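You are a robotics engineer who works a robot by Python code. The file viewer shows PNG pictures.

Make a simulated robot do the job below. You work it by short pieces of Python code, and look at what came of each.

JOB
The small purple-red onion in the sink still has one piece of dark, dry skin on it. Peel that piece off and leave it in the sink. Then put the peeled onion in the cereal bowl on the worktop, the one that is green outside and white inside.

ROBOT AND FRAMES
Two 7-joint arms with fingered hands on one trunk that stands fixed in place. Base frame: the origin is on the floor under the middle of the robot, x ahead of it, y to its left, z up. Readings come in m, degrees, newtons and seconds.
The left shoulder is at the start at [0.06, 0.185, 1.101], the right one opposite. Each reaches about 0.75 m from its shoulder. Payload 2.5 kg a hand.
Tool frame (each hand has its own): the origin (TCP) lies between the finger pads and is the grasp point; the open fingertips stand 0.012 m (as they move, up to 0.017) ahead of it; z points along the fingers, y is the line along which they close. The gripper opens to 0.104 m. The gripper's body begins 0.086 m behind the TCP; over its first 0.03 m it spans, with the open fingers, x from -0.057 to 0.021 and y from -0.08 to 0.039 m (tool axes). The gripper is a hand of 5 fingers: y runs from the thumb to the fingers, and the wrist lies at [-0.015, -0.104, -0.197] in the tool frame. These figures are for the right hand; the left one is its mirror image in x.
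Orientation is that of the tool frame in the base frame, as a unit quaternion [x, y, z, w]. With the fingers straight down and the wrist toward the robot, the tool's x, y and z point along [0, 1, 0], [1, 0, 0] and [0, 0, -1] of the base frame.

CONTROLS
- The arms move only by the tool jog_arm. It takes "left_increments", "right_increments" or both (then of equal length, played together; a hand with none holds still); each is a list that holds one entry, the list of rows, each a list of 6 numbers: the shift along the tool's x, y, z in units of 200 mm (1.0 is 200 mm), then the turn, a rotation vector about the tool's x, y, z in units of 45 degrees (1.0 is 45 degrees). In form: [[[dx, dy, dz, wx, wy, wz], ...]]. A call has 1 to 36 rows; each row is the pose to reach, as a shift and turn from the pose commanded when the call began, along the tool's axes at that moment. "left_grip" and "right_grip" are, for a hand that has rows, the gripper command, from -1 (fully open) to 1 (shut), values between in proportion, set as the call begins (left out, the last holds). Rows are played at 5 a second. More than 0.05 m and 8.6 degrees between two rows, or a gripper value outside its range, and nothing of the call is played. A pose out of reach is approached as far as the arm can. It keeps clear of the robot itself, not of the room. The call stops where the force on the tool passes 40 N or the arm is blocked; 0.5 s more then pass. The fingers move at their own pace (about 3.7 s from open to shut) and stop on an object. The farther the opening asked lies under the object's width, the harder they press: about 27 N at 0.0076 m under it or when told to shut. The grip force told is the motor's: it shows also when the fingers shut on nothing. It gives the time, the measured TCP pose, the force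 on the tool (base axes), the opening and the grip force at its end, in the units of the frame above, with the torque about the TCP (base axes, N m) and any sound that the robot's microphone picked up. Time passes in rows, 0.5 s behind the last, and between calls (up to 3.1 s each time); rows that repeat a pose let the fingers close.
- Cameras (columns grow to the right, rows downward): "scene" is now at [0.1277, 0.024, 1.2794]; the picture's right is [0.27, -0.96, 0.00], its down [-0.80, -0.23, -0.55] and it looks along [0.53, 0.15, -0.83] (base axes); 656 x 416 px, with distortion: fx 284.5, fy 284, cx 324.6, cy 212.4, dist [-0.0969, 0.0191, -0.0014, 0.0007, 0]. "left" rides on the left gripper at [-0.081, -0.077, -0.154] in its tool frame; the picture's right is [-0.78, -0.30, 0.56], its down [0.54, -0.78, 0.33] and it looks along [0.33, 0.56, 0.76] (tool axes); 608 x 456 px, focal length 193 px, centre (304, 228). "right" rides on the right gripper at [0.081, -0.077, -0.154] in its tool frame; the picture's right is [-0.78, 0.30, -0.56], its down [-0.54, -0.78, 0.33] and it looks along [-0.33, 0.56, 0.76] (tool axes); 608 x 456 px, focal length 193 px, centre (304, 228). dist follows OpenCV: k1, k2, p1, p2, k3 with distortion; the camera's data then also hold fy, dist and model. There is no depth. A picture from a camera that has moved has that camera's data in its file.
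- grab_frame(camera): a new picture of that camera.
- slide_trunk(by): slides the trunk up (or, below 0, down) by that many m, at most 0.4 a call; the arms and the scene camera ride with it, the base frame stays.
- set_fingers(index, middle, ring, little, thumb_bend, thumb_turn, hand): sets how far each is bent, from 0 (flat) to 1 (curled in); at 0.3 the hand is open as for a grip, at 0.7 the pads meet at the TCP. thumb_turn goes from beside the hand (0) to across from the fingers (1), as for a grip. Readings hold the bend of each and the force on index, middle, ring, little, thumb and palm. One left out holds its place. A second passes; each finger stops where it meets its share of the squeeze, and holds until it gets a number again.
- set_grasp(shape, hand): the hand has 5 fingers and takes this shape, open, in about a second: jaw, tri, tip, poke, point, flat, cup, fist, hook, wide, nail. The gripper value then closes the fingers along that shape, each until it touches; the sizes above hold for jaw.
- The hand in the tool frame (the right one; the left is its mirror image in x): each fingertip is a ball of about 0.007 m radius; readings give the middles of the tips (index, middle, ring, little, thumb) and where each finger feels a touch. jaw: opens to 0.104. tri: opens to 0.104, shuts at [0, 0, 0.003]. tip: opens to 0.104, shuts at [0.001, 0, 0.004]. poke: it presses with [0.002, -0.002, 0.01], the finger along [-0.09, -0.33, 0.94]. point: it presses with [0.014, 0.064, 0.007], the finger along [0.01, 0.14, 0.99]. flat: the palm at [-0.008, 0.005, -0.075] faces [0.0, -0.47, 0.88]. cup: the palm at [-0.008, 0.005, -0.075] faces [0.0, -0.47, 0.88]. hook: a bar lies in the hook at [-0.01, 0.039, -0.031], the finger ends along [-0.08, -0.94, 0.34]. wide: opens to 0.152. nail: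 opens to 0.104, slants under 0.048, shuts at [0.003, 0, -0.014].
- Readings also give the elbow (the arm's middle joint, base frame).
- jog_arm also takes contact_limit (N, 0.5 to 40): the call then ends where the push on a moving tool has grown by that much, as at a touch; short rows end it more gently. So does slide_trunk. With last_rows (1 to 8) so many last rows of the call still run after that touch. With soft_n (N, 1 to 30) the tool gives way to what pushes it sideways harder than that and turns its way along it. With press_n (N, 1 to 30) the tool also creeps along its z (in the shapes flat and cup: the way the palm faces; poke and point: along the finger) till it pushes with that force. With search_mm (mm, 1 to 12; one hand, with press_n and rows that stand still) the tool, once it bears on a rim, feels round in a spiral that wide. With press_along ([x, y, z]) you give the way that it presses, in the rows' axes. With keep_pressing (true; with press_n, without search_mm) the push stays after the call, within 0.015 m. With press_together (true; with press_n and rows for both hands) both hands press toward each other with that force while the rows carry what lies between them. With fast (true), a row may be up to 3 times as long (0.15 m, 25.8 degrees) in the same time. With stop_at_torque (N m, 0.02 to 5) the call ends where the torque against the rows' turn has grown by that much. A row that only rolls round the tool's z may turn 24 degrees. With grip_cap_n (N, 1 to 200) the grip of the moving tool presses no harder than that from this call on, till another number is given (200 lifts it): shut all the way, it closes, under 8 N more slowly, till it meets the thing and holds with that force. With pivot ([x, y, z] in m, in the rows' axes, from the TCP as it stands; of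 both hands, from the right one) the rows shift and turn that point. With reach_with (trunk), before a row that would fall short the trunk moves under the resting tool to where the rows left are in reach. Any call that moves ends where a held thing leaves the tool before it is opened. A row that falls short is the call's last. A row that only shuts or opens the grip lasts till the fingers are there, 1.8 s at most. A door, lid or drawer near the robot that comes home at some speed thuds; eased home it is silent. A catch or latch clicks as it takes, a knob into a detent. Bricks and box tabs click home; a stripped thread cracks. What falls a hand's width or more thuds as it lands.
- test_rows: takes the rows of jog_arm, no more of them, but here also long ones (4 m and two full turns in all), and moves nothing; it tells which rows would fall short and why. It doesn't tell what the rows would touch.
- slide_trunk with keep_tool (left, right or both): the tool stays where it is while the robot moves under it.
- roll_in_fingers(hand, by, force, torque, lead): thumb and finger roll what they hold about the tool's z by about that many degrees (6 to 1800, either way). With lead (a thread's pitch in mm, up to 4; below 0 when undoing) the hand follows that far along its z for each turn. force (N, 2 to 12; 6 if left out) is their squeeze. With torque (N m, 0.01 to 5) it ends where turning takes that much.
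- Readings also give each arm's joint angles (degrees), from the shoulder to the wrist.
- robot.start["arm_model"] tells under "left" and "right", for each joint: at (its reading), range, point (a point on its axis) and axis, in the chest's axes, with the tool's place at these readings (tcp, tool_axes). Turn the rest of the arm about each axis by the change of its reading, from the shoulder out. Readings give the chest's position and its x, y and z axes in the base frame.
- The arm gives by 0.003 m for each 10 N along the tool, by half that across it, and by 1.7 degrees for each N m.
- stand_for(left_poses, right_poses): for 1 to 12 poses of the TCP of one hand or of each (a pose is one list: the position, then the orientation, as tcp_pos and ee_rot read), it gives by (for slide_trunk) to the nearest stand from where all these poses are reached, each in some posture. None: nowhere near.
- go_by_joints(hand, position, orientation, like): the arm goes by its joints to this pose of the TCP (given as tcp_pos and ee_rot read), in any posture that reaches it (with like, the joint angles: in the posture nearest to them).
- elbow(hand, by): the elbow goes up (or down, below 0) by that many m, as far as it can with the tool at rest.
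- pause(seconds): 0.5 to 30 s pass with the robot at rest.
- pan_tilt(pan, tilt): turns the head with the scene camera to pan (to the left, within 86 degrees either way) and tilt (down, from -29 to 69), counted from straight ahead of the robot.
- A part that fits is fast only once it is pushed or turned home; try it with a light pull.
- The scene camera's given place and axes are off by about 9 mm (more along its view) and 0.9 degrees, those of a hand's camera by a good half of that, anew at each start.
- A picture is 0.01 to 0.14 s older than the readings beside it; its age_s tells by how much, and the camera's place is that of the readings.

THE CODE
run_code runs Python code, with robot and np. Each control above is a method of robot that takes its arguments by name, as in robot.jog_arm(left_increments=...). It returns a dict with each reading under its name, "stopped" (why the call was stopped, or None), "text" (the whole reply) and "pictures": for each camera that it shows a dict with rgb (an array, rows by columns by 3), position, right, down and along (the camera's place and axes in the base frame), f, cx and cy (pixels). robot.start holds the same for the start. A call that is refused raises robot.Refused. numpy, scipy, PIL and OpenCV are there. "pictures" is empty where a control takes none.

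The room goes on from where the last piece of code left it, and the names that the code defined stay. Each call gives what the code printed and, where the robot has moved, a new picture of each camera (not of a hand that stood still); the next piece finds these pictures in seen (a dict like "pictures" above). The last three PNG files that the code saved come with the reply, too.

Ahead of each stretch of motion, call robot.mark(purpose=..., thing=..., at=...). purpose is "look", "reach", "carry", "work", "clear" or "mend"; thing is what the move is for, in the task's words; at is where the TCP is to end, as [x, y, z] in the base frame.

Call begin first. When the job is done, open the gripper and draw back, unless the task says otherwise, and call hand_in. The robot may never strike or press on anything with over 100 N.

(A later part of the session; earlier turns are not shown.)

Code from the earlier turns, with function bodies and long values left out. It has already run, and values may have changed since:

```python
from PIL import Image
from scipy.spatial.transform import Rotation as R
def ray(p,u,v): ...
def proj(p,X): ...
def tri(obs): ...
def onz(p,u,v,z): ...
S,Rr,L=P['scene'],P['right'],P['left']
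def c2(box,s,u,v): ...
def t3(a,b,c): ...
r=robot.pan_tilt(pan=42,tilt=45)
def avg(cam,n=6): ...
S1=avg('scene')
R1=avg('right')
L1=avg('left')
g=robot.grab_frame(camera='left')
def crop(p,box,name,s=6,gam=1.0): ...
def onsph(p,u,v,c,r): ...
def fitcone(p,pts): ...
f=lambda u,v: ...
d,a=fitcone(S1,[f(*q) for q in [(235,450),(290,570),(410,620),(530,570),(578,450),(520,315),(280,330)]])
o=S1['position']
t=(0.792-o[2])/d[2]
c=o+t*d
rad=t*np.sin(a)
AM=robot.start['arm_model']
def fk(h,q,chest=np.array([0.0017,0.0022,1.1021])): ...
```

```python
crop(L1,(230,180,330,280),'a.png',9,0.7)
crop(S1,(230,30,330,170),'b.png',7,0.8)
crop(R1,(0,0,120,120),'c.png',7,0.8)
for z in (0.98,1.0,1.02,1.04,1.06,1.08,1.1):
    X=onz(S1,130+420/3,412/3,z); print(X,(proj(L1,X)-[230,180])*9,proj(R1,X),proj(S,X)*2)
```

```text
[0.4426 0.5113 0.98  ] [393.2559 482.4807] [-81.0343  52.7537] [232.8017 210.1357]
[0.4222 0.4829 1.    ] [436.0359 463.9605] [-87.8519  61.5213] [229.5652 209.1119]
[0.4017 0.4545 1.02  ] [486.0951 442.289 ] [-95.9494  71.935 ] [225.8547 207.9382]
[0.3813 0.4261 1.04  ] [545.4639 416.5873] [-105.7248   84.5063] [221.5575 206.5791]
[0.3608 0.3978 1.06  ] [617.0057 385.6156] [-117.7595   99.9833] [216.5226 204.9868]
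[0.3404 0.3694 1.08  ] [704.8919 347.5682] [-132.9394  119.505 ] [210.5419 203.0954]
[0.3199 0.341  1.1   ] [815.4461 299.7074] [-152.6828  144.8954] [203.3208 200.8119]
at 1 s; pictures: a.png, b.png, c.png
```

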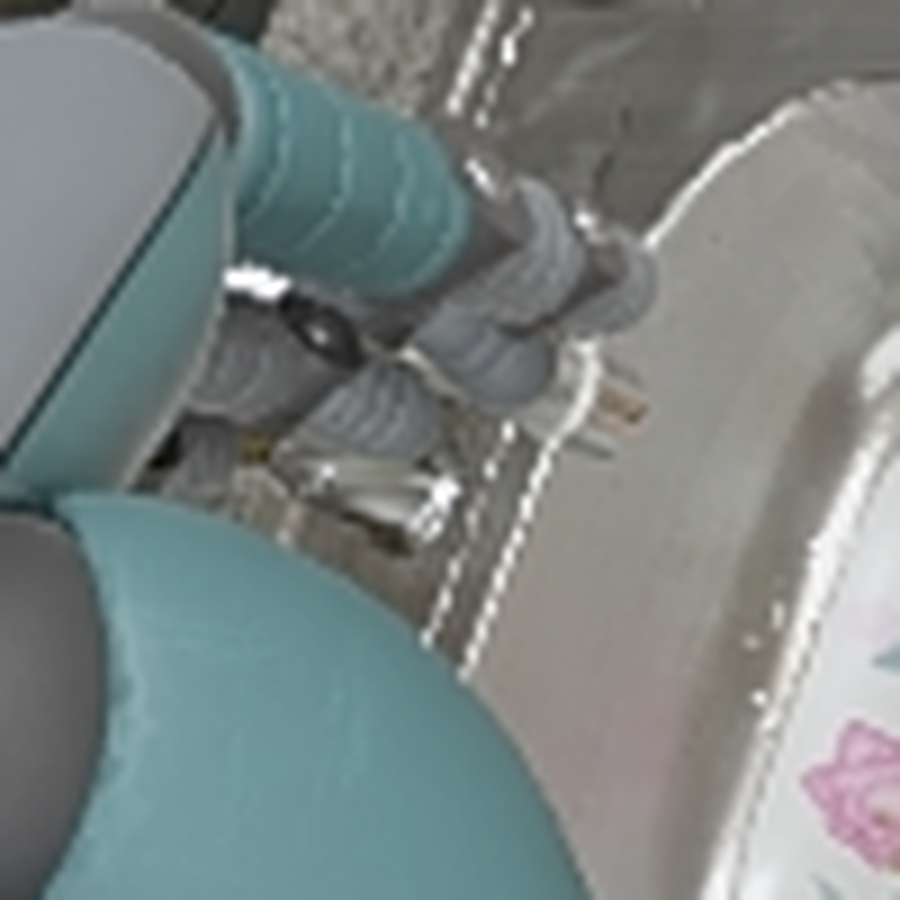

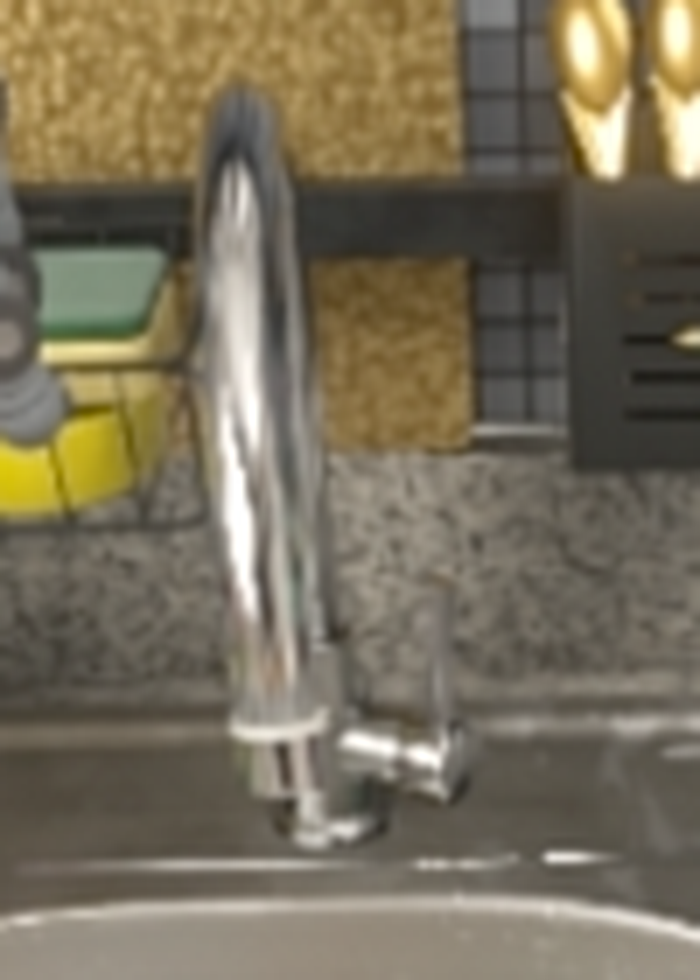

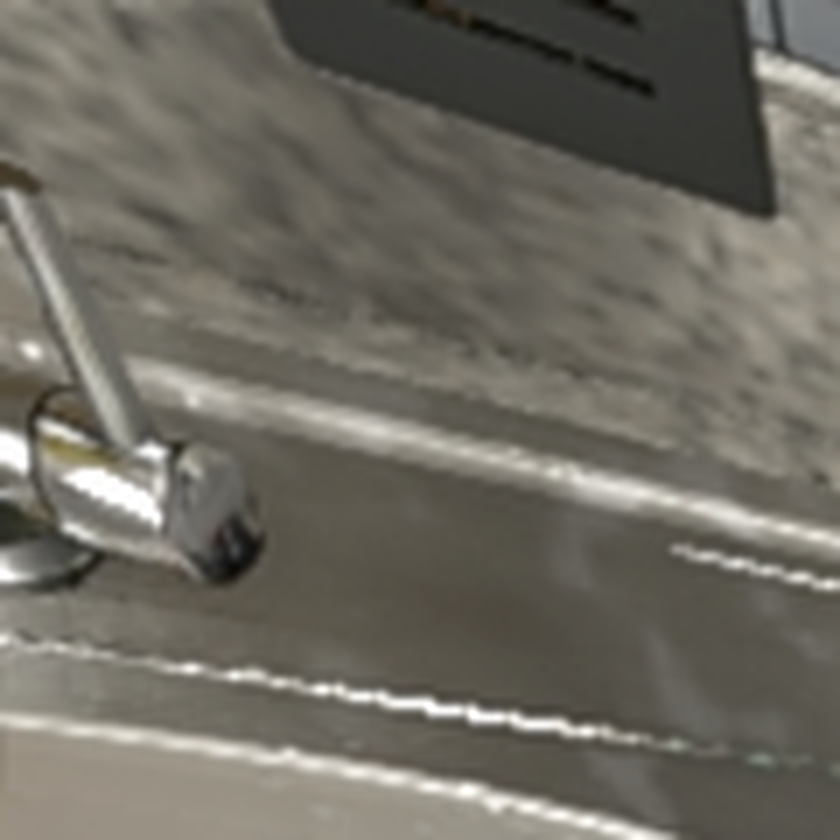

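```python
from scipy.spatial.transform import Slerp, RotationSpline
from scipy.interpolate import CubicSpline, PchipInterpolator
from scipy.optimize import least_squares
last=r
def pose(h,rr=None):
    rr=rr or last
    return np.array(rr[h+'_tcp_pos']),R.from_quat(rr[h+'_ee_rot'])
def down(psi):
    a=np.radians(psi); y=np.array([np.cos(a),np.sin(a),0]); z=np.array([0,0,-1.]); return R.from_matrix(np.stack([np.cross(y,z),y,z],1))
def dirv(az,el):
    az,el=np.radians([az,el]); return np.array([np.cos(az)*np.cos(el),np.sin(az)*np.cos(el),np.sin(el)])
def path(p0,R0,wps,step=0.03,astep=7,n=None,ease=True):
    ps=np.array([p0]+[w[0] for w in wps]); Rs=R.concatenate([R0]+[w[1] for w in wps])
    seg=[max(np.linalg.norm(ps[i+1]-ps[i])/step,np.degrees((Rs[i].inv()*Rs[i+1]).magnitude())/astep,1e-3) for i in range(len(wps))]
    t=np.r_[0,np.cumsum(seg)]
    n=n or max(1,int(np.ceil(t[-1]*(1.2 if ease else 1))))
    s=np.arange(1,n+1)/n
    if ease: s=0.6*s+0.4*(3*s*s-2*s**3)
    tt=np.clip(s*t[-1],0,t[-1])
    pp=PchipInterpolator(t,ps)(tt); RR=Slerp(t,Rs)(tt)
    return [(pp[i],RR[i]) for i in range(n)]
def rows(p0,R0,pl):
    return [[float(x) for x in np.r_[R0.inv().apply(p-p0)/0.2,np.degrees((R0.inv()*Q).as_rotvec())/45]] for p,Q in pl]
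def show(rr,hs=('left','right')):
    print('t',rr.get('time'),'stopped',rr['stopped'],{k:v for k,v in rr.items() if 'sound' in k or 'heard' in k})
    for h in hs:
        print(h,{k[len(h)+1:]:v for k,v in rr.items() if k.startswith(h+'_')})
def move(left=None,right=None,test=False,step=0.03,astep=7,n=None,hold=0,ease=True,**kw):
    global last
    W={h:w for h,w in (('left',left),('right',right)) if w}
    n=n or max(len(path(*pose(h),w,step,astep,None,ease)) for h,w in W.items())
    args={}
    for h,w in W.items():
        rw=rows(*pose(h),path(*pose(h),w,step,astep,n,ease)); args[h+'_increments']=[rw+[rw[-1]]*hold]
    if test:
        t=robot.test_rows(**args); print(n,t['text']); return t
    last=robot.jog_arm(**args,**kw); show(last,W.keys()); return last
def ik(h,p,Q,q0,chest=None,w=0.0003):
    chest=np.array(last['chest position']) if chest is None else chest
    rg=np.array(AM[h]['range']); q0=np.clip(q0,rg[:,0]+.01,rg[:,1]-.01)
    def f(q):
        a,M,_=fk(h,q,chest); return np.r_[(a-p)*10,(R.from_matrix(M)*Q.inv()).as_rotvec()*2,(q-q0)*w]
    s=least_squares(f,q0,bounds=(rg[:,0],rg[:,1]),xtol=1e-5,ftol=1e-6); return s.x,np.linalg.norm(s.fun[:6])
wp=[(np.array([0.275,0.315,1.0]),down(-14)),(np.array([0.332,0.333,0.865]),down(-20))]
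move(left=wp,test=True)
q=np.array(last['left_joint angles'])
for p,Q in path(*pose('left'),wp+[(np.array([0.339,0.337,0.80]),down(-20))]):
    q,e=ik('left',p,Q,q); pts=fk('left',q)[2]; print(p,q.round(0),round(e,3),pts[3],pts[5])
```

```text
13 every row is in reach
left fingertips at the last pose, as now bent (base frame): [[0.384, 0.306, 0.863], [0.391, 0.321, 0.862], [0.397, 0.337, 0.866], [0.4, 0.352, 0.885], [0.276, 0.351, 0.864]]
[0.236  0.354  1.1487] [  74.  105.  -11.  115.  114. -108.   22.] 0.0 [0.0009 0.4465 1.1398] [0.1322 0.3713 1.346 ]
[0.2396 0.3457 1.1303] [  79.  108.  -20.  120.  115. -102.   20.] 0.0 [-0.0138  0.4433  1.1356] [0.1363 0.3658 1.3276]
[0.2442 0.3372 1.1094] [ 82. 111. -28. 124. 116. -96.  19.] 0.0 [-0.0272  0.4396  1.1315] [0.1415 0.3606 1.3067]
[0.2498 0.3293 1.0864] [ 85. 114. -35. 128. 115. -90.  17.] 0.0 [-0.0384  0.436   1.1277] [0.148  0.3562 1.2837]
[0.2564 0.3226 1.0618] [ 86. 116. -43. 132. 114. -84.  15.] 0.0 [-0.047   0.4327  1.1248] [0.1555 0.3532 1.2591]
[0.2638 0.3177 1.0361] [ 86. 118. -50. 135. 111. -77.  12.] 0.0 [-0.053   0.4303  1.123 ] [0.1642 0.3522 1.2333]
[0.272  0.3152 1.0095] [ 85. 119. -57. 137. 108. -71.   9.] 0.0 [-0.0557  0.429   1.1225] [0.1737 0.3537 1.2067]
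[0.2814 0.3156 0.9828] [ 84. 119. -64. 138. 103. -65.   7.] 0.0 [-0.0543  0.4296  1.1235] [0.1843 0.3568 1.18  ]
[0.2939 0.3186 0.9565] [ 81. 117. -70. 137.  98. -59.   6.] 0.0 [-0.0463  0.433   1.1248] [0.1976 0.3618 1.1537]
[0.3073 0.323  0.9307] [ 79. 115. -75. 135.  94. -53.   4.] 0.0 [-0.0341  0.4379  1.1251] [0.2119 0.3681 1.1279]
[0.3194 0.3276 0.9056] [ 77. 112. -80. 132.  91. -48.   2.] 0.0 [-0.0207  0.4425  1.1241] [0.2249 0.3745 1.1027]
[0.3283 0.3313 0.8812] [ 75. 109. -84. 129.  88. -43.   1.] 0.0 [-0.0084  0.4462  1.1222] [0.2347 0.38   1.0784]
[0.3331 0.3336 0.8579] [ 73. 107. -88. 126.  85. -39.  -0.] 0.0 [0.0016 0.4487 1.1202] [0.2401 0.3834 1.055 ]
[0.3362 0.3351 0.8361] [ 71. 105. -92. 124.  82. -34.   1.] 0.0 [0.011  0.4507 1.1178] [0.2432 0.385  1.0332]
[0.3382 0.3362 0.8165] [ 70. 103. -95. 122.  79. -30.   2.] 0.0 [0.0198 0.4523 1.1149] [0.2452 0.3861 1.0137]
[0.339 0.337 0.8  ] [ 69. 101. -97. 121.  76. -27.   4.] 0.0 [0.0274 0.4535 1.112 ] [0.246  0.3869 0.9972]
at 1 s; pictures: scene
```

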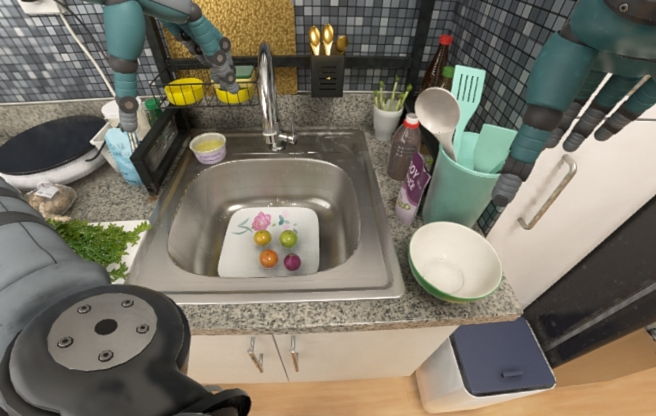

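```python
G=lambda w: float(np.clip(1-2*w/0.104,-1,1))
robot.mark(purpose="reach",thing="onion",at=[0.339,0.337,0.80])
last=robot.set_grasp(shape='tri',hand='left'); show(last,['left'])
move(left=wp,left_grip=G(0.056))
L2=avg('left');S2=avg('scene'); rL2=last
u,v=proj(L2,[0.339,0.338,0.792]); print(u,v)
crop(L2,(u-90,v-80,u+60,v+70),'a.png',6,0.8); print(int(u-90),int(v-80))
```

```text
t 2.2 stopped None {}
left {'tcp_pos': [0.2333, 0.3615, 1.1642], 'ee_rot': [0.708, 0.707, 0.0, -0.001], 'contact_force': [0.0, 0.5, -1.4], 'torque': [0.04, 0.0, -0.01], 'grip_width': 0.1019, 'grasp_force': 0.1, 'shape': 'tri', 'bend': [0.31, 0.3, 0.92, 0.92, 0.3, 0.97], 'finger forces': [0.0, 0.1, 0.1, 0.1, 0.1, 0.0], 'fingertips': [[-0.0094, 0.0584, 0.0032], [0.0086, 0.0588, 0.0036], [0.0252, -0.0072, -0.0505], [0.0364, -0.0081, -0.0559], [-0.0006, -0.0586, 0.0022]], 'joint angles': [64.4, 103.5, 1.9, 111.5, 113.5, -112.2, 23.0], 'elbow': [0.0091, 0.4499, 1.1483]}
t 5.9 stopped None {}
left {'tcp_pos': [0.3313, 0.3329, 0.8662], 'ee_rot': [0.818, 0.575, -0.002, 0.001], 'contact_force': [0.7, -0.4, -0.3], 'torque': [-0.02, 0.01, -0.03], 'grip_width': 0.0546, 'grasp_force': 0.1, 'shape': 'tri', 'bend': [0.49, 0.49, 0.95, 0.96, 0.5, 1.0], 'finger forces': [0.1, 0.0, 0.0, 0.1, 0.1, 0.0], 'fingertips': [[-0.009, 0.0362, 0.0044], [0.0094, 0.0351, 0.0037], [0.0253, -0.0065, -0.0548], [0.0357, -0.0083, -0.062], [-0.0002, -0.034, 0.0035]], 'joint angles': [74.7, 108.4, -87.2, 128.2, 86.2, -40.9, 0.6], 'elbow': [-0.0062, 0.4462, 1.1174]}
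327.74390546486865 274.64458789483723
237 194
at 6 s; pictures: scene, left, a.png
```

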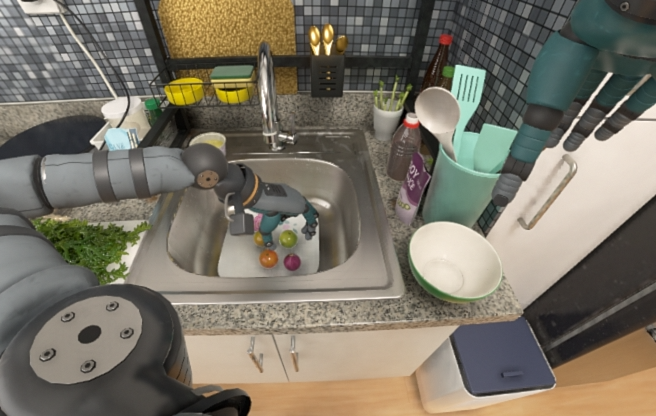

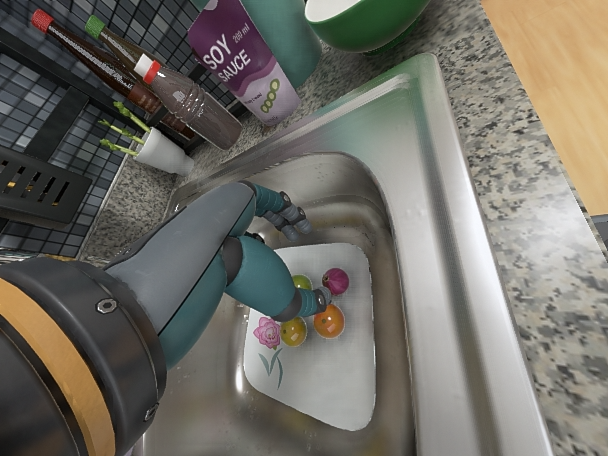

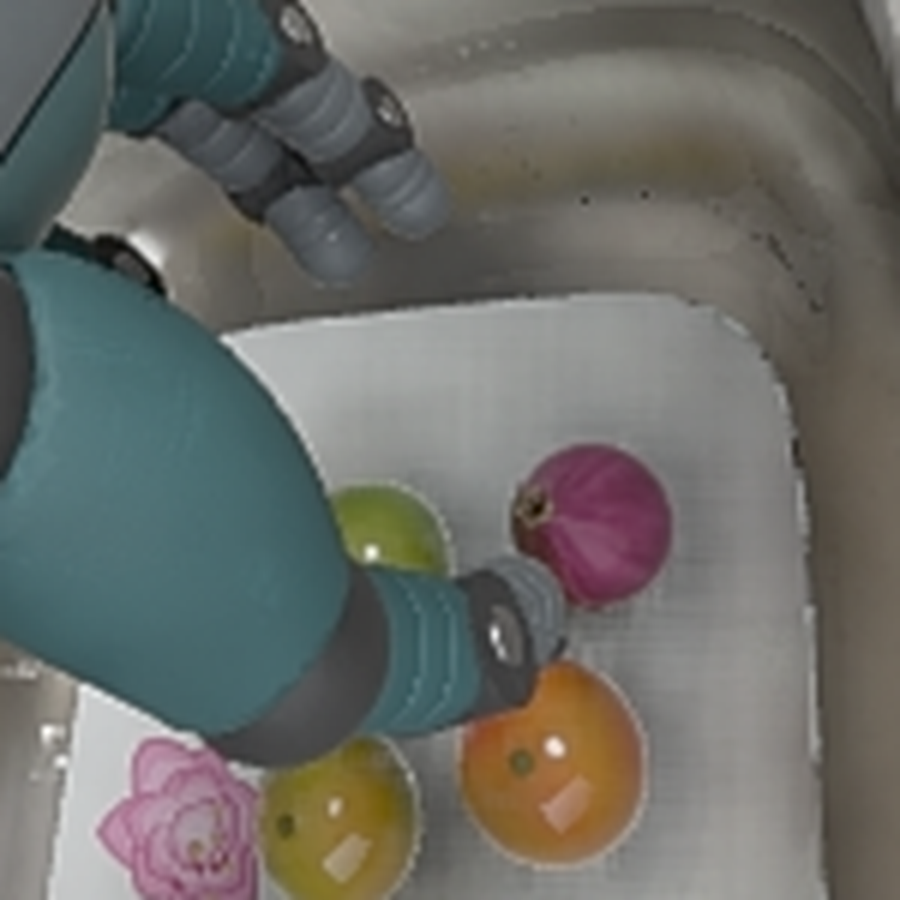

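```python
from PIL import ImageDraw
def tips(h,rr=None):
    rr=rr or last; p,Q=pose(h,rr); return p+Q.apply(np.array(rr[h+'_fingertips']))
def over(p,box,name,s,pts,rad=0.007,gam=0.8):
    im=crop(p,box,None,s,gam); d=ImageDraw.Draw(im); box=[int(b) for b in box]
    for i,X in enumerate(pts):
        rr=rad[i] if hasattr(rad,'__len__') else rad
        n=X-p['position']; n/=np.linalg.norm(n); a=np.cross(n,[0.1,0.2,1]); a/=np.linalg.norm(a); b=np.cross(n,a)
        th=np.linspace(0,2*np.pi,25)[:,None]; uv=(proj(p,X+rr*(np.cos(th)*a+np.sin(th)*b))-box[:2]+0.5)*s
        d.line([tuple(x) for x in uv],fill=(255,255,0),width=1)
    if name: im.save(name)
    return im
over(S2,(225,195,335,285),'a.png',9,tips('left')[[0,1,4]])
over(L2,(237,194,387,364),'b.png',6,tips('left')[[0,1,4]])
R2=avg('right')
over(R2,(0,170,140,300),'c.png',7,tips('left')[[0,1,4]])
```

```text
at 6 s; pictures: a.png, b.png, c.png
```

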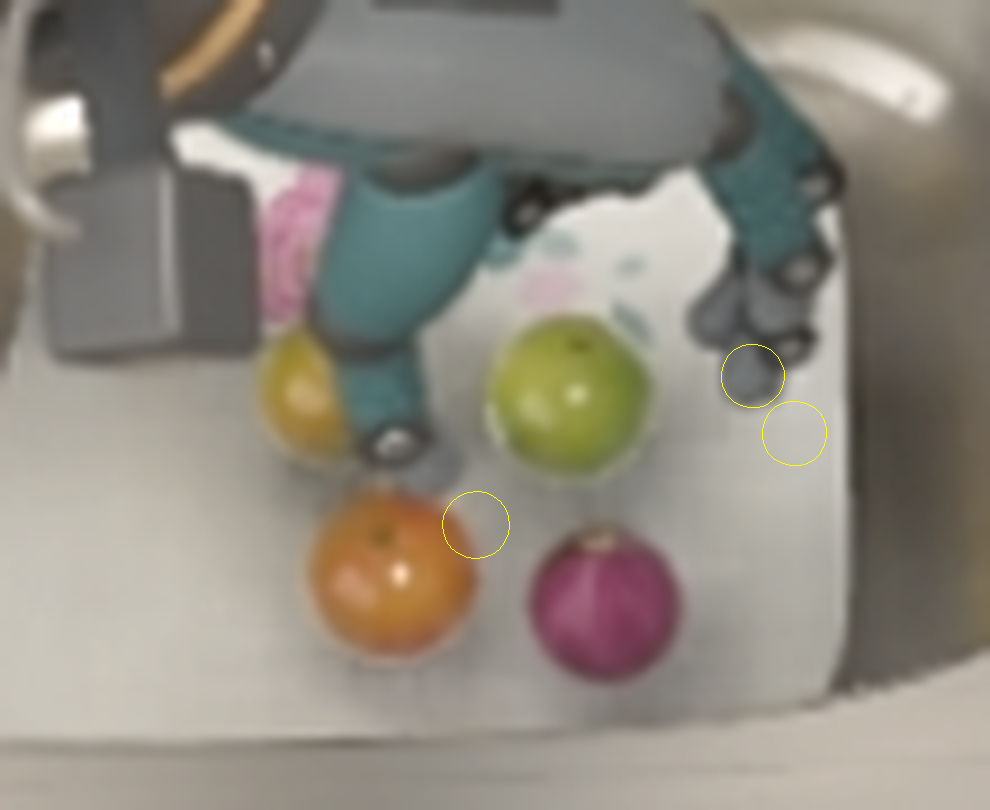

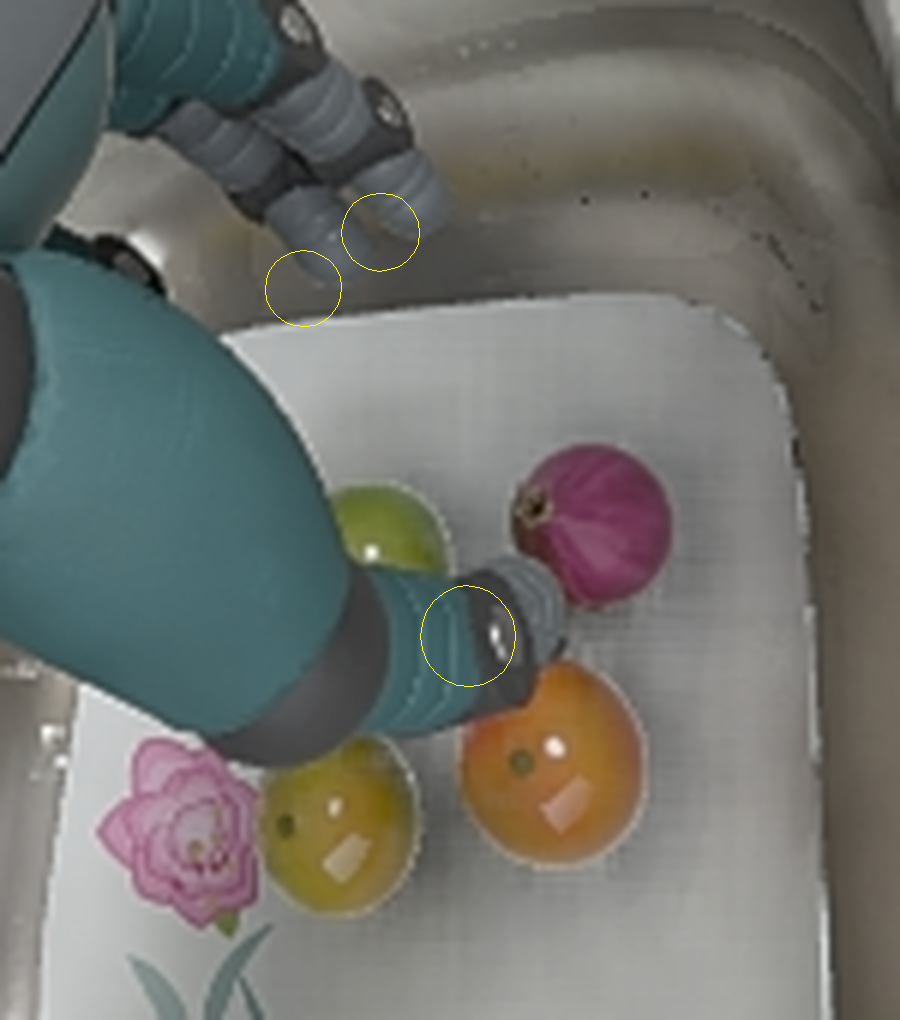

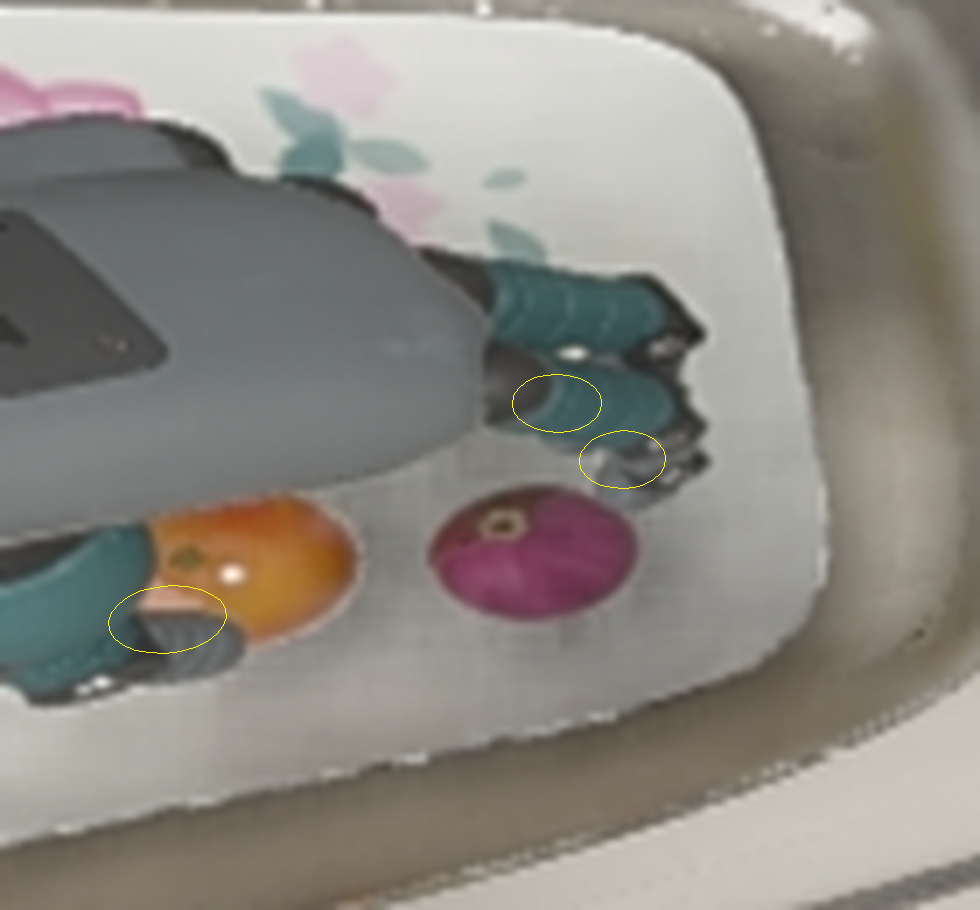

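```python
CAL={k:np.zeros(6) for k in 'SLR'}
def cor(p,k,c=None):
    c=CAL[k] if c is None else c
    M=np.stack([p['right'],p['down'],p['along']],1); M2=M@R.from_rotvec(c[3:]).as_matrix()
    q=dict(p); q['position']=p['position']+M@c[:3]; q['right'],q['down'],q['along']=M2.T; return q
OB=[];KN=[]
def add(p,k,box,s,d,sig=0.5):
    for nm,uv in d.items(): OB.append((p,k,nm,np.array(c2(box,s,*uv)),sig))
def addk(p,k,box,s,lst,sig=0.7):
    for X,uv in lst: KN.append((p,k,np.array(X),np.array(c2(box,s,*uv)),sig))
add(S,'S',(110,150),6,dict(onion=(558,452),neck=(526,408),green=(480,326),orange=(405,488),yellow=(317,382),leaf=(362,279),leaf2=(497,228),os=(383,466),gs=(473,290),ys=(290,353)))
add(Rr,'R',(0,170),6,dict(onion=(459,476),neck=(432,452),green=(379,303),orange=(190,490),leaf=(184,167),leaf2=(433,157),os=(161,482),gs=(377,275),ys=(21,290)))
add(L,'L',(300,210),7,dict(onion=(529,305),neck=(506,290),green=(374,289),orange=(468,424),yellow=(319,424),leaf=(238,352),leaf2=(274,241),os=(459,418),gs=(357,270),ys=(297,418)))
add(S2,'S',(225,195),9,dict(onion=(605,605),neck=(598,536),green=(570,394),orange=(393,574),leaf2=(631,266),os=(383,535),gs=(579,346)))
add(L2,'L',(237,194),6,dict(onion=(592,525),neck=(534,508),orange=(553,762),os=(521,763),ys=(286,826),yellow=(338,822)))
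add(S,'S',(0,0),2,dict(cap=(534,74),soy=(561,139),bb=(687,366),kb=(367,66),ka=(304,84)),1)
add(Rr,'R',(0,0),2,dict(cap=(429,207),soy=(434,304),bb=(484,516),kb=(221,62),spat=(608,352),sp1=(526,142),sp2=(579,169),red=(512,12),gc=(512,109)),1)
add(L,'L',(0,0),2,dict(cap=(624,235),soy=(694,240),bb=(905,270),spat=(804,18),sp1=(604,104),sp2=(626,70),red=(512,138),gc=(567,157),kb=(530,338)),1)
add(S1,'S',(130,0),3,dict(cap=(846,349),soy=(862,456),bb=(940,826),kb=(638,290),ka=(545,291),spat=(1162,393),sp1=(976,196),sp2=(1066,210),red=(947,118),gc=(954,214)),1)
add(L2,'L',(0,0),1,dict(red=(42,20),gc=(95,26),cap=(141,63)),1.5)
T=tips('left',rL2)
addk(S2,'S',(225,195),9,[(T[0],(752,376)),(T[1],(718,318)),(T[4],(430,464))])
addk(L2,'L',(237,194),6,[(T[0],(413,201)),(T[1],(335,250)),(T[4],(516,607))],1.0)
addk(R2,'R',(0,170),7,[(T[0],(637,482)),(T[4],(188,646))],1.0)
def BA(verbose=True):
    names=sorted({o[2] for o in OB}); 
    X0=[tri([(cor(o[0],o[1]),*o[3]) for o in OB if o[2]==n])[0] for n in names]
    pri=np.r_[[.006,.006,.009],[np.radians(.7)]*3,[.004]*3,[np.radians(.45)]*3,[.004]*3,[np.radians(.45)]*3]
    def f(x):
        C=dict(zip('SLR',x[:18].reshape(3,6))); X=dict(zip(names,x[18:].reshape(-1,3))); cache={}
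        def cc(p,k):
            if id(p) not in cache: cache[id(p)]=cor(p,k,C[k])
            return cache[id(p)]
        return np.concatenate([x[:18]/pri]+[(proj(cc(p,k),X[n])-uv)/s for p,k,n,uv,s in OB]+[(proj(cc(p,k),Y)-uv)/s for p,k,Y,uv,s in KN])
    s=least_squares(f,np.r_[CAL['S'],CAL['L'],CAL['R'],np.ravel(X0)],loss='soft_l1',f_scale=2,x_scale=0.01)
    for i,k in enumerate('SLR'): CAL[k]=s.x[6*i:6*i+6]; print(k,CAL[k][:3]*1000,np.degrees(CAL[k][3:]))
    res=s.fun[18:].reshape(-1,2); print('rms',np.sqrt((res**2).mean()))
    for o,e in zip(OB+KN,res):
        if np.abs(e).max()>1.8: print('  res',o[1],o[2],e*o[4])
    return dict(zip(names,s.x[18:].reshape(-1,3)))
PT=BA()
for k,v in PT.items(): print(k,v)
```

```text
S [ 5.8444  1.2535 -2.268 ] [-1.1021  0.2918 -0.8908]
L [-5.5103  4.6278  6.1443] [-0.546  -0.2289  0.2081]
R [-0.2333 -1.8389 -4.8116] [0.3148 0.2037 0.303 ]
rms 0.5016542020922246
  res S kb [2.2695 0.2897]
  res R soy [1.916  0.9444]
bb [0.4531 0.0721 0.8743]
cap [0.6568 0.2909 1.0128]
gc [0.7982 0.2923 1.0734]
green [0.3899 0.4144 0.742 ]
gs [0.3949 0.4134 0.7591]
ka [0.6061 0.5374 0.9957]
kb [0.6513 0.4797 0.9996]
leaf [0.4073 0.4939 0.7178]
leaf2 [0.4483 0.4537 0.7162]
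neck [0.3518 0.3603 0.7666]
onion [0.3512 0.3602 0.7362]
orange [0.3182 0.4058 0.7395]
os [0.3167 0.4033 0.7604]
red [0.8461 0.3368 1.1232]
soy [0.5742 0.2301 0.9962]
sp1 [0.6528 0.2326 1.1353]
sp2 [0.6992 0.1931 1.1267]
spat [0.5461 0.088  1.1107]
yellow [0.3487 0.4655 0.7387]
ys [0.3494 0.4662 0.759 ]
at 6 s; pictures: none, as the robot has not moved
```

```python
Sc,S1c,Rc,Lc,L2c=cor(S,'S'),cor(S1,'S'),cor(R1,'R'),cor(L1,'L'),cor(L2,'L')
c=PT['onion']
f=lambda u,v:c2((237,194),6,u,v)
d,a=fitcone(L2c,[f(*q) for q in [(595,443),(650,467),(672,522),(650,580),(600,604),(545,460)]]); print('r',np.linalg.norm(c-L2c['position'])*np.sin(a))
d,a=fitcone(L2c,[f(*q) for q in [(462,760),(645,760),(555,862),(565,661),(490,835),(620,835),(620,690)]]); print('r orange',np.linalg.norm(PT['orange']-L2c['position'])*np.sin(a))
f=lambda u,v:c2((55,230),20,u,v)
for q in [(130,405),(200,370),(270,340),(420,270),(470,220),(520,195),(555,188)]: print(q,onsph(Rc,*f(*q),c,0.02))
e=PT['orange']-c; print(np.linalg.norm(e[:2]),np.degrees(np.arctan2(e[1],e[0])))
X=tri([(Sc,312,213),(Rc,209,284),(Lc,459,169)]); print('corner',X)
print('spout',tri([(S1c,*c2((230,30),7,287,790)),(Lc,*c2((230,180),9,628,425))]))
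U,V=dirv(-45.5,0),dirv(44.5,0)
for q in [(115,740),(200,822),(350,831),(500,828),(620,800),(685,720),(670,550),(600,487),(400,475)]:
    X=onz(S1c,*c2((130,0),3,*q),0.868); print(q,X,round(X@U,3),round(X@V,3))
print('onion uv',c@U,c@V)
crop(L2,(310,256,360,306),'a.png',18,0.7)
```

```text
r 0.019754645074333905
r orange 0.02224184268103923
(130, 405) [136.2  23.5  20. ]
(200, 370) [137.6  54.   20. ]
(270, 340) [130.1  71.2  20. ]
(420, 270) [ 9.2 69.8 20. ]
(470, 220) [13.3 46.9 20. ]
(520, 195) [15.4 18.4 20. ]
(555, 188) [11.6 11.2 21.4]
0.05627522883813538 125.97613757893481
corner (array([0.3761, 0.1065, 0.8663]), [array([ 0.6, -0.5]), array([-0.8, -1. ]), array([1.6, 0.2])])
spout (array([0.3916, 0.435 , 1.0058]), [array([-0.4,  0.5]), array([-0.2, -0.5])])
(115, 740) [0.1572 0.4855 0.868 ] -0.236 0.452
(200, 822) [0.1642 0.392  0.868 ] -0.164 0.392
(350, 831) [0.2221 0.3235 0.868 ] -0.075 0.385
(500, 828) [0.2829 0.2623 0.868 ] 0.011 0.386
(620, 800) [0.3444 0.2244 0.868 ] 0.081 0.403
(685, 720) [0.4182 0.2333 0.868 ] 0.127 0.462
(670, 550) [0.5426 0.3445 0.868 ] 0.135 0.628
(600, 487) [0.566  0.4379 0.868 ] 0.084 0.711
(400, 475) [0.4619 0.5736 0.868 ] -0.085 0.732
onion uv -0.010761895260897223 0.5029895925819259
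at 6 s; pictures: a.png
```

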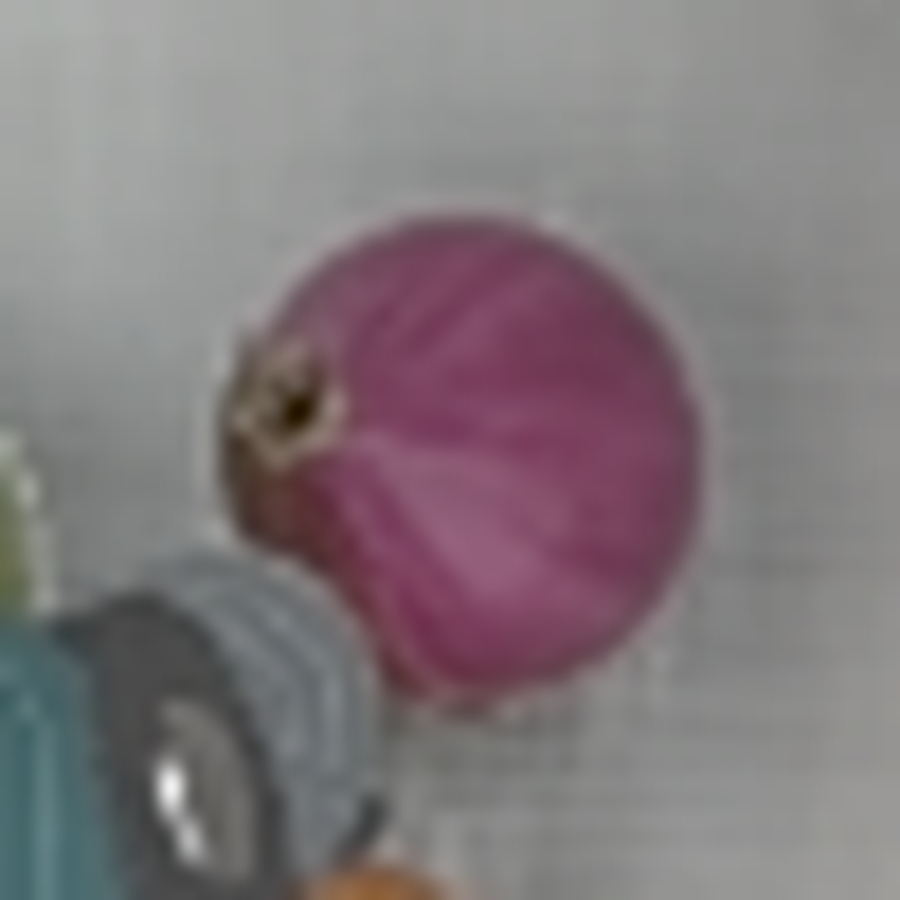

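```python
Qg=down(-21)*R.from_euler('y',-7,degrees=True)
print(Qg.as_matrix())
pg=c-Qg.apply([0,0.0005,0.003])
cam=pg+Qg.apply([-0.081,-0.077,-0.154]); print(pg,cam,cam@V)
assert cam[2]>0.898
robot.mark(purpose="reach",thing="onion",at=[float(x) for x in pg])
move(left=[(pg+[0,0,0.036],Qg)],left_grip=G(0.052),step=0.025)
L3=avg('left');S3=avg('scene'); rL3=last
T=tips('left')
u,v=proj(cor(L3,'L'),c); bx=(int(u-70),int(v-70),int(u+60),int(v+90)); print(bx)
over(cor(L3,'L'),bx,'a.png',6,[T[0],T[1],T[4],c,PT['orange']],[.007]*3+[.0198,.0222])
over(cor(S3,'S'),(245,215,325,285),'b.png',12,[T[0],T[1],T[4],c,PT['orange']],[.007]*3+[.0198,.0222])
```

```text
[[ 0.3557  0.9336 -0.0437]
 [ 0.9266 -0.3584 -0.1138]
 [-0.1219 -0.     -0.9925]]
[0.3509 0.3607 0.7392] [0.2569 0.3308 0.9019] 0.4151041351835399
t 7.5 stopped None {}
left {'tcp_pos': [0.3527, 0.3592, 0.7743], 'ee_rot': [0.823, 0.566, -0.048, 0.033], 'contact_force': [-1.0, -0.5, 0.5], 'torque': [-0.02, 0.0, -0.02], 'grip_width': 0.0519, 'grasp_force': 0.1, 'shape': 'tri', 'bend': [0.5, 0.5, 0.95, 0.96, 0.5, 1.0], 'finger forces': [0.0, 0.0, 0.0, 0.0, 0.0, 0.0], 'fingertips': [[-0.0093, 0.0337, 0.0039], [0.0093, 0.0334, 0.0038], [0.0253, -0.0065, -0.0548], [0.0357, -0.0083, -0.062], [-0.0004, -0.0343, 0.0034]], 'joint angles': [69.2, 96.7, -100.2, 106.9, 107.7, -25.7, -26.2], 'elbow': [0.0486, 0.4569, 1.1023]}
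(255, 199, 385, 359)
at 8 s; pictures: scene, left, a.png, b.png
```

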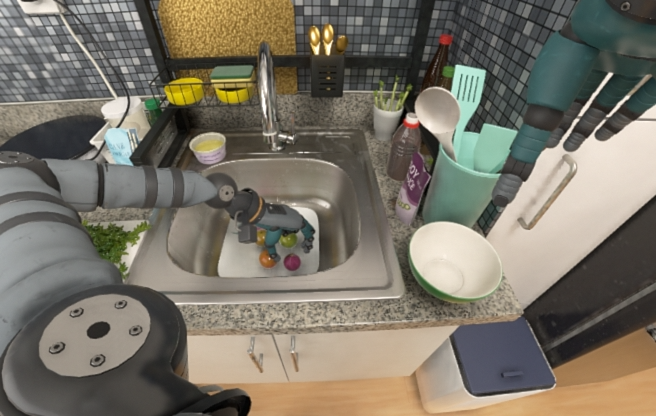

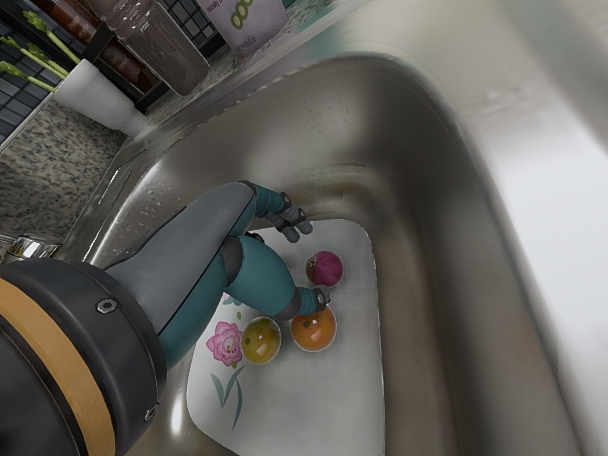

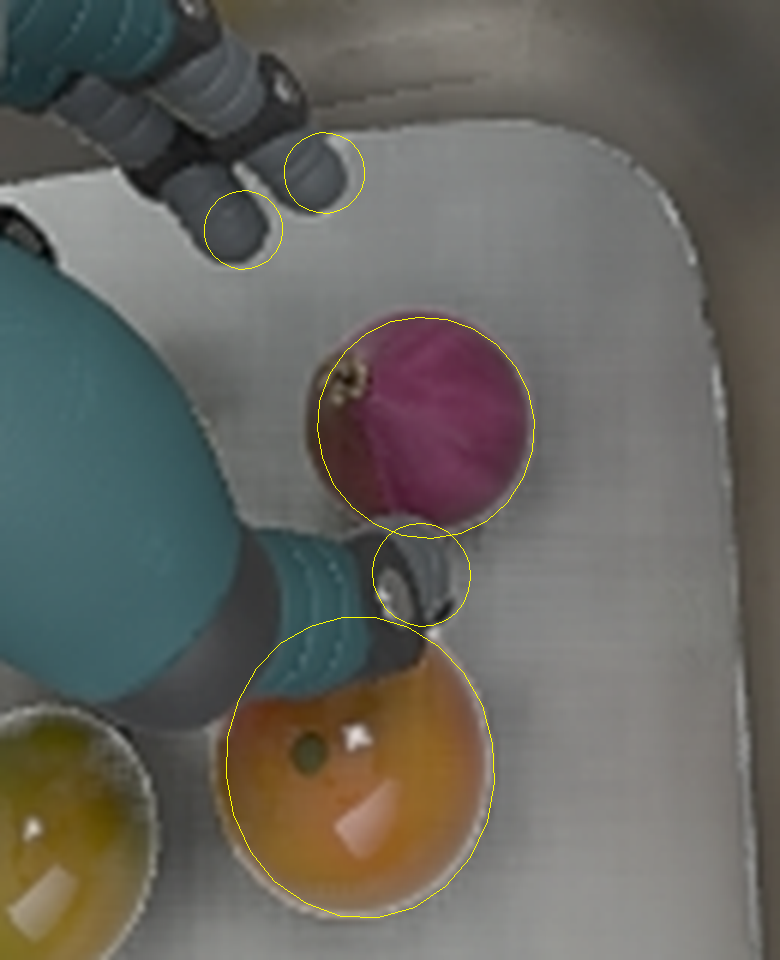

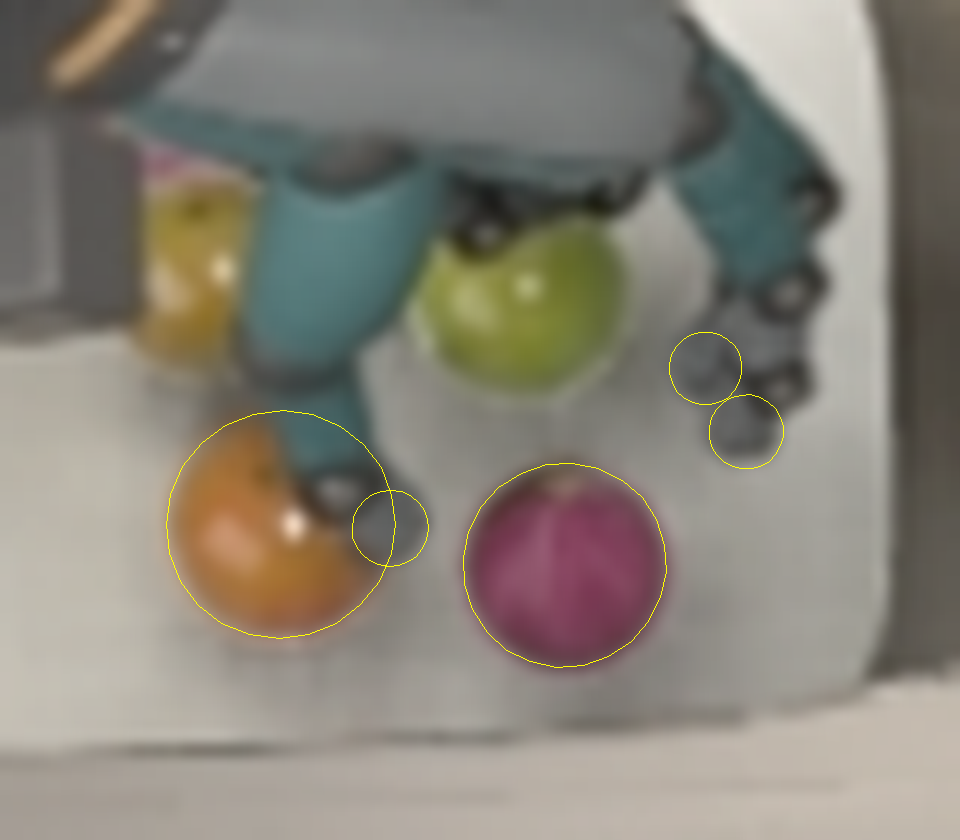

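```python
add(L3,'L',(255,199),6,dict(onion=(424,420),neck=(345,380),orange=(352,762),os=(309,752)))
add(L3,'L',(0,0),1,dict(ys=(248.5,333.5)),1.0)
PT=BA(); print(PT['onion'],PT['orange'],PT['neck'],PT['leaf2'])
c=PT['onion']
pg=c-Qg.apply([0,0.0,0.003])
move(left=[(pg+Qg.apply([0,0.003,0]),Qg)],step=0.012,contact_limit=4)
L4=avg('left');S4=avg('scene'); rL4=last
T=tips('left')
u,v=proj(cor(L4,'L'),c); bx=(int(u-70),int(v-70),int(u+60),int(v+90)); print(bx)
over(cor(L4,'L'),bx,'a.png',6,[T[0],T[1],T[4],c,PT['orange']],[.007]*3+[.0198,.0222])
over(cor(S4,'S'),(245,215,325,285),'b.png',12,[T[0],T[1],T[4],c,PT['orange']],[.007]*3+[.0198,.0222])
```

```text
S [ 5.0221  2.3755 -2.8921] [-0.9734  0.4046 -0.8143]
L [-4.8913  5.421   5.7596] [-0.3635 -0.3564  0.3724]
R [-0.6686 -0.7625 -5.3905] [0.3267 0.3087 0.5282]
rms 0.7993054636633211
  res S kb [2.4565 0.254 ]
  res R soy [1.8901 0.9398]
  res L ys [-0.3594  7.9593]
[0.3517 0.3601 0.7366] [0.3196 0.4079 0.7365] [0.3527 0.3607 0.7662] [0.4499 0.4543 0.7155]
t 9.4 stopped None {}
left {'tcp_pos': [0.3541, 0.3598, 0.7394], 'ee_rot': [0.823, 0.565, -0.052, 0.036], 'contact_force': [0.0, -0.6, 0.6], 'torque': [-0.01, 0.02, -0.01], 'grip_width': 0.0519, 'grasp_force': 0.0, 'shape': 'tri', 'bend': [0.5, 0.5, 0.95, 0.96, 0.5, 1.0], 'finger forces': [0.0, 0.0, 0.0, 0.0, 0.0, 0.1], 'fingertips': [[-0.0093, 0.0337, 0.0039], [0.0093, 0.0334, 0.0038], [0.0253, -0.0065, -0.0548], [0.0357, -0.0083, -0.062], [-0.0004, -0.0343, 0.0034]], 'joint angles': [66.3, 92.0, -104.4, 101.5, 117.0, -19.6, -36.2], 'elbow': [0.0679, 0.457, 1.094]}
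(240, 190, 370, 350)
at 9 s; pictures: scene, left, a.png, b.png
```

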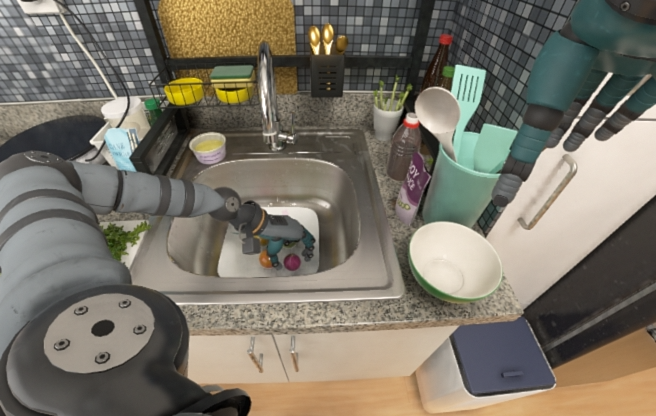

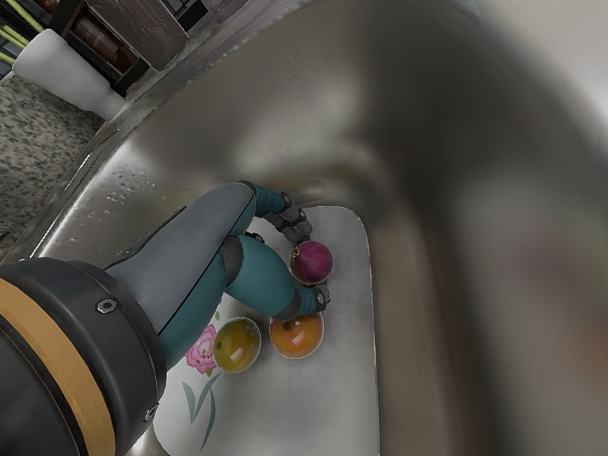

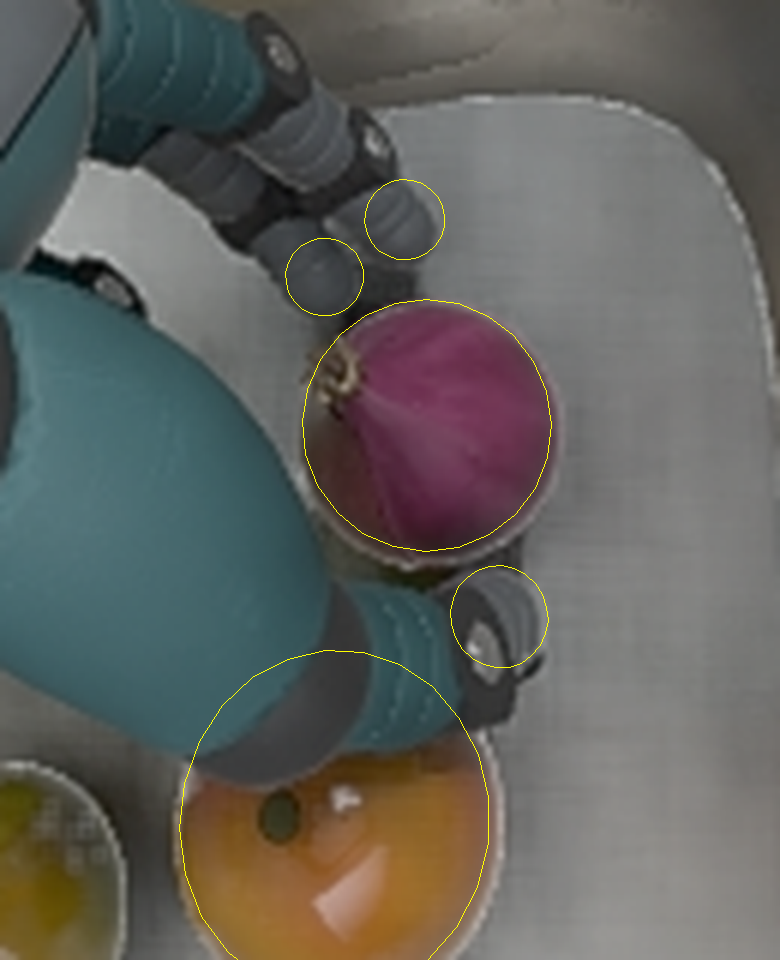

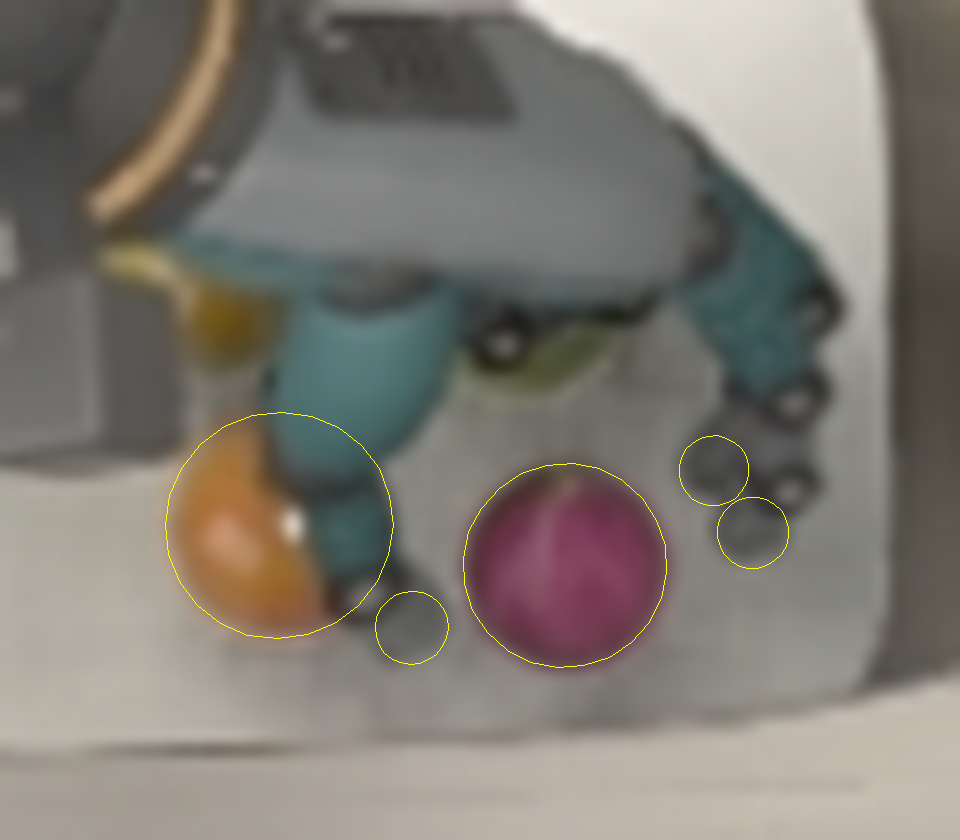

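```python
OB[:]=[o for o in OB if not(o[0] is L3 and o[2]=='ys')]
add(L4,'L',(240,190),6,dict(onion=(429,433),neck=(338,376),os=(279,818)))
PT=BA(); print(PT['onion'],PT['orange'],PT['neck'],PT['leaf2'])
c=PT['onion']; p,Q=pose('left'); print('onion in tool',Q.inv().apply(c-p))
crop(L4,(275,215,350,320),'a.png',10,0.55)
Lq=cor(L4,'L');f=lambda u,v:c2((240,190),6,u,v)
d,a=fitcone(Lq,[f(*q) for q in [(430,304),(520,345),(557,430),(520,525),(430,562),(370,322)]]); print('r',np.linalg.norm(c-Lq['position'])*np.sin(a))
Lq=cor(L3,'L');f=lambda u,v:c2((255,199),6,u,v)
d,a=fitcone(Lq,[f(*q) for q in [(425,311),(500,345),(533,420),(500,500),(455,527),(365,327)]]); print('r',np.linalg.norm(c-Lq['position'])*np.sin(a))
Lq=cor(S1,'S');f=lambda u,v:c2((272,240),20,u,v)
d,a=fitcone(Lq,[f(*q) for q in [(235,450),(290,570),(410,620),(530,570),(578,450),(520,315),(280,330)]]); print('r',np.linalg.norm(c-Lq['position'])*np.sin(a))
```

```text
S [ 5.6295  1.7428 -2.4375] [-1.0536  0.318  -0.9014]
L [-5.0602  4.4408  5.4321] [-0.5788 -0.3501  0.2577]
R [-0.3448 -1.3685 -4.6504] [0.3858 0.2083 0.3876]
rms 0.6452940662943643
  res S kb [2.3937 0.2315]
  res R soy [1.8707 0.9585]
  res L onion [-0.0598  1.0127]
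  res L neck [0.8259 0.9181]
  res L os [0.8015 1.2829]
  res L neck [-1.0404 -0.4143]
  res L os [-0.3094 -0.9209]
[0.3517 0.3607 0.7351] [0.3193 0.408  0.7364] [0.3526 0.361  0.7648] [0.4497 0.4553 0.7141]
onion in tool [ 0.0005 -0.0025  0.0043]
r 0.020159936797324127
r 0.019836549335733714
r 0.020112045414921963
at 9 s; pictures: a.png
```

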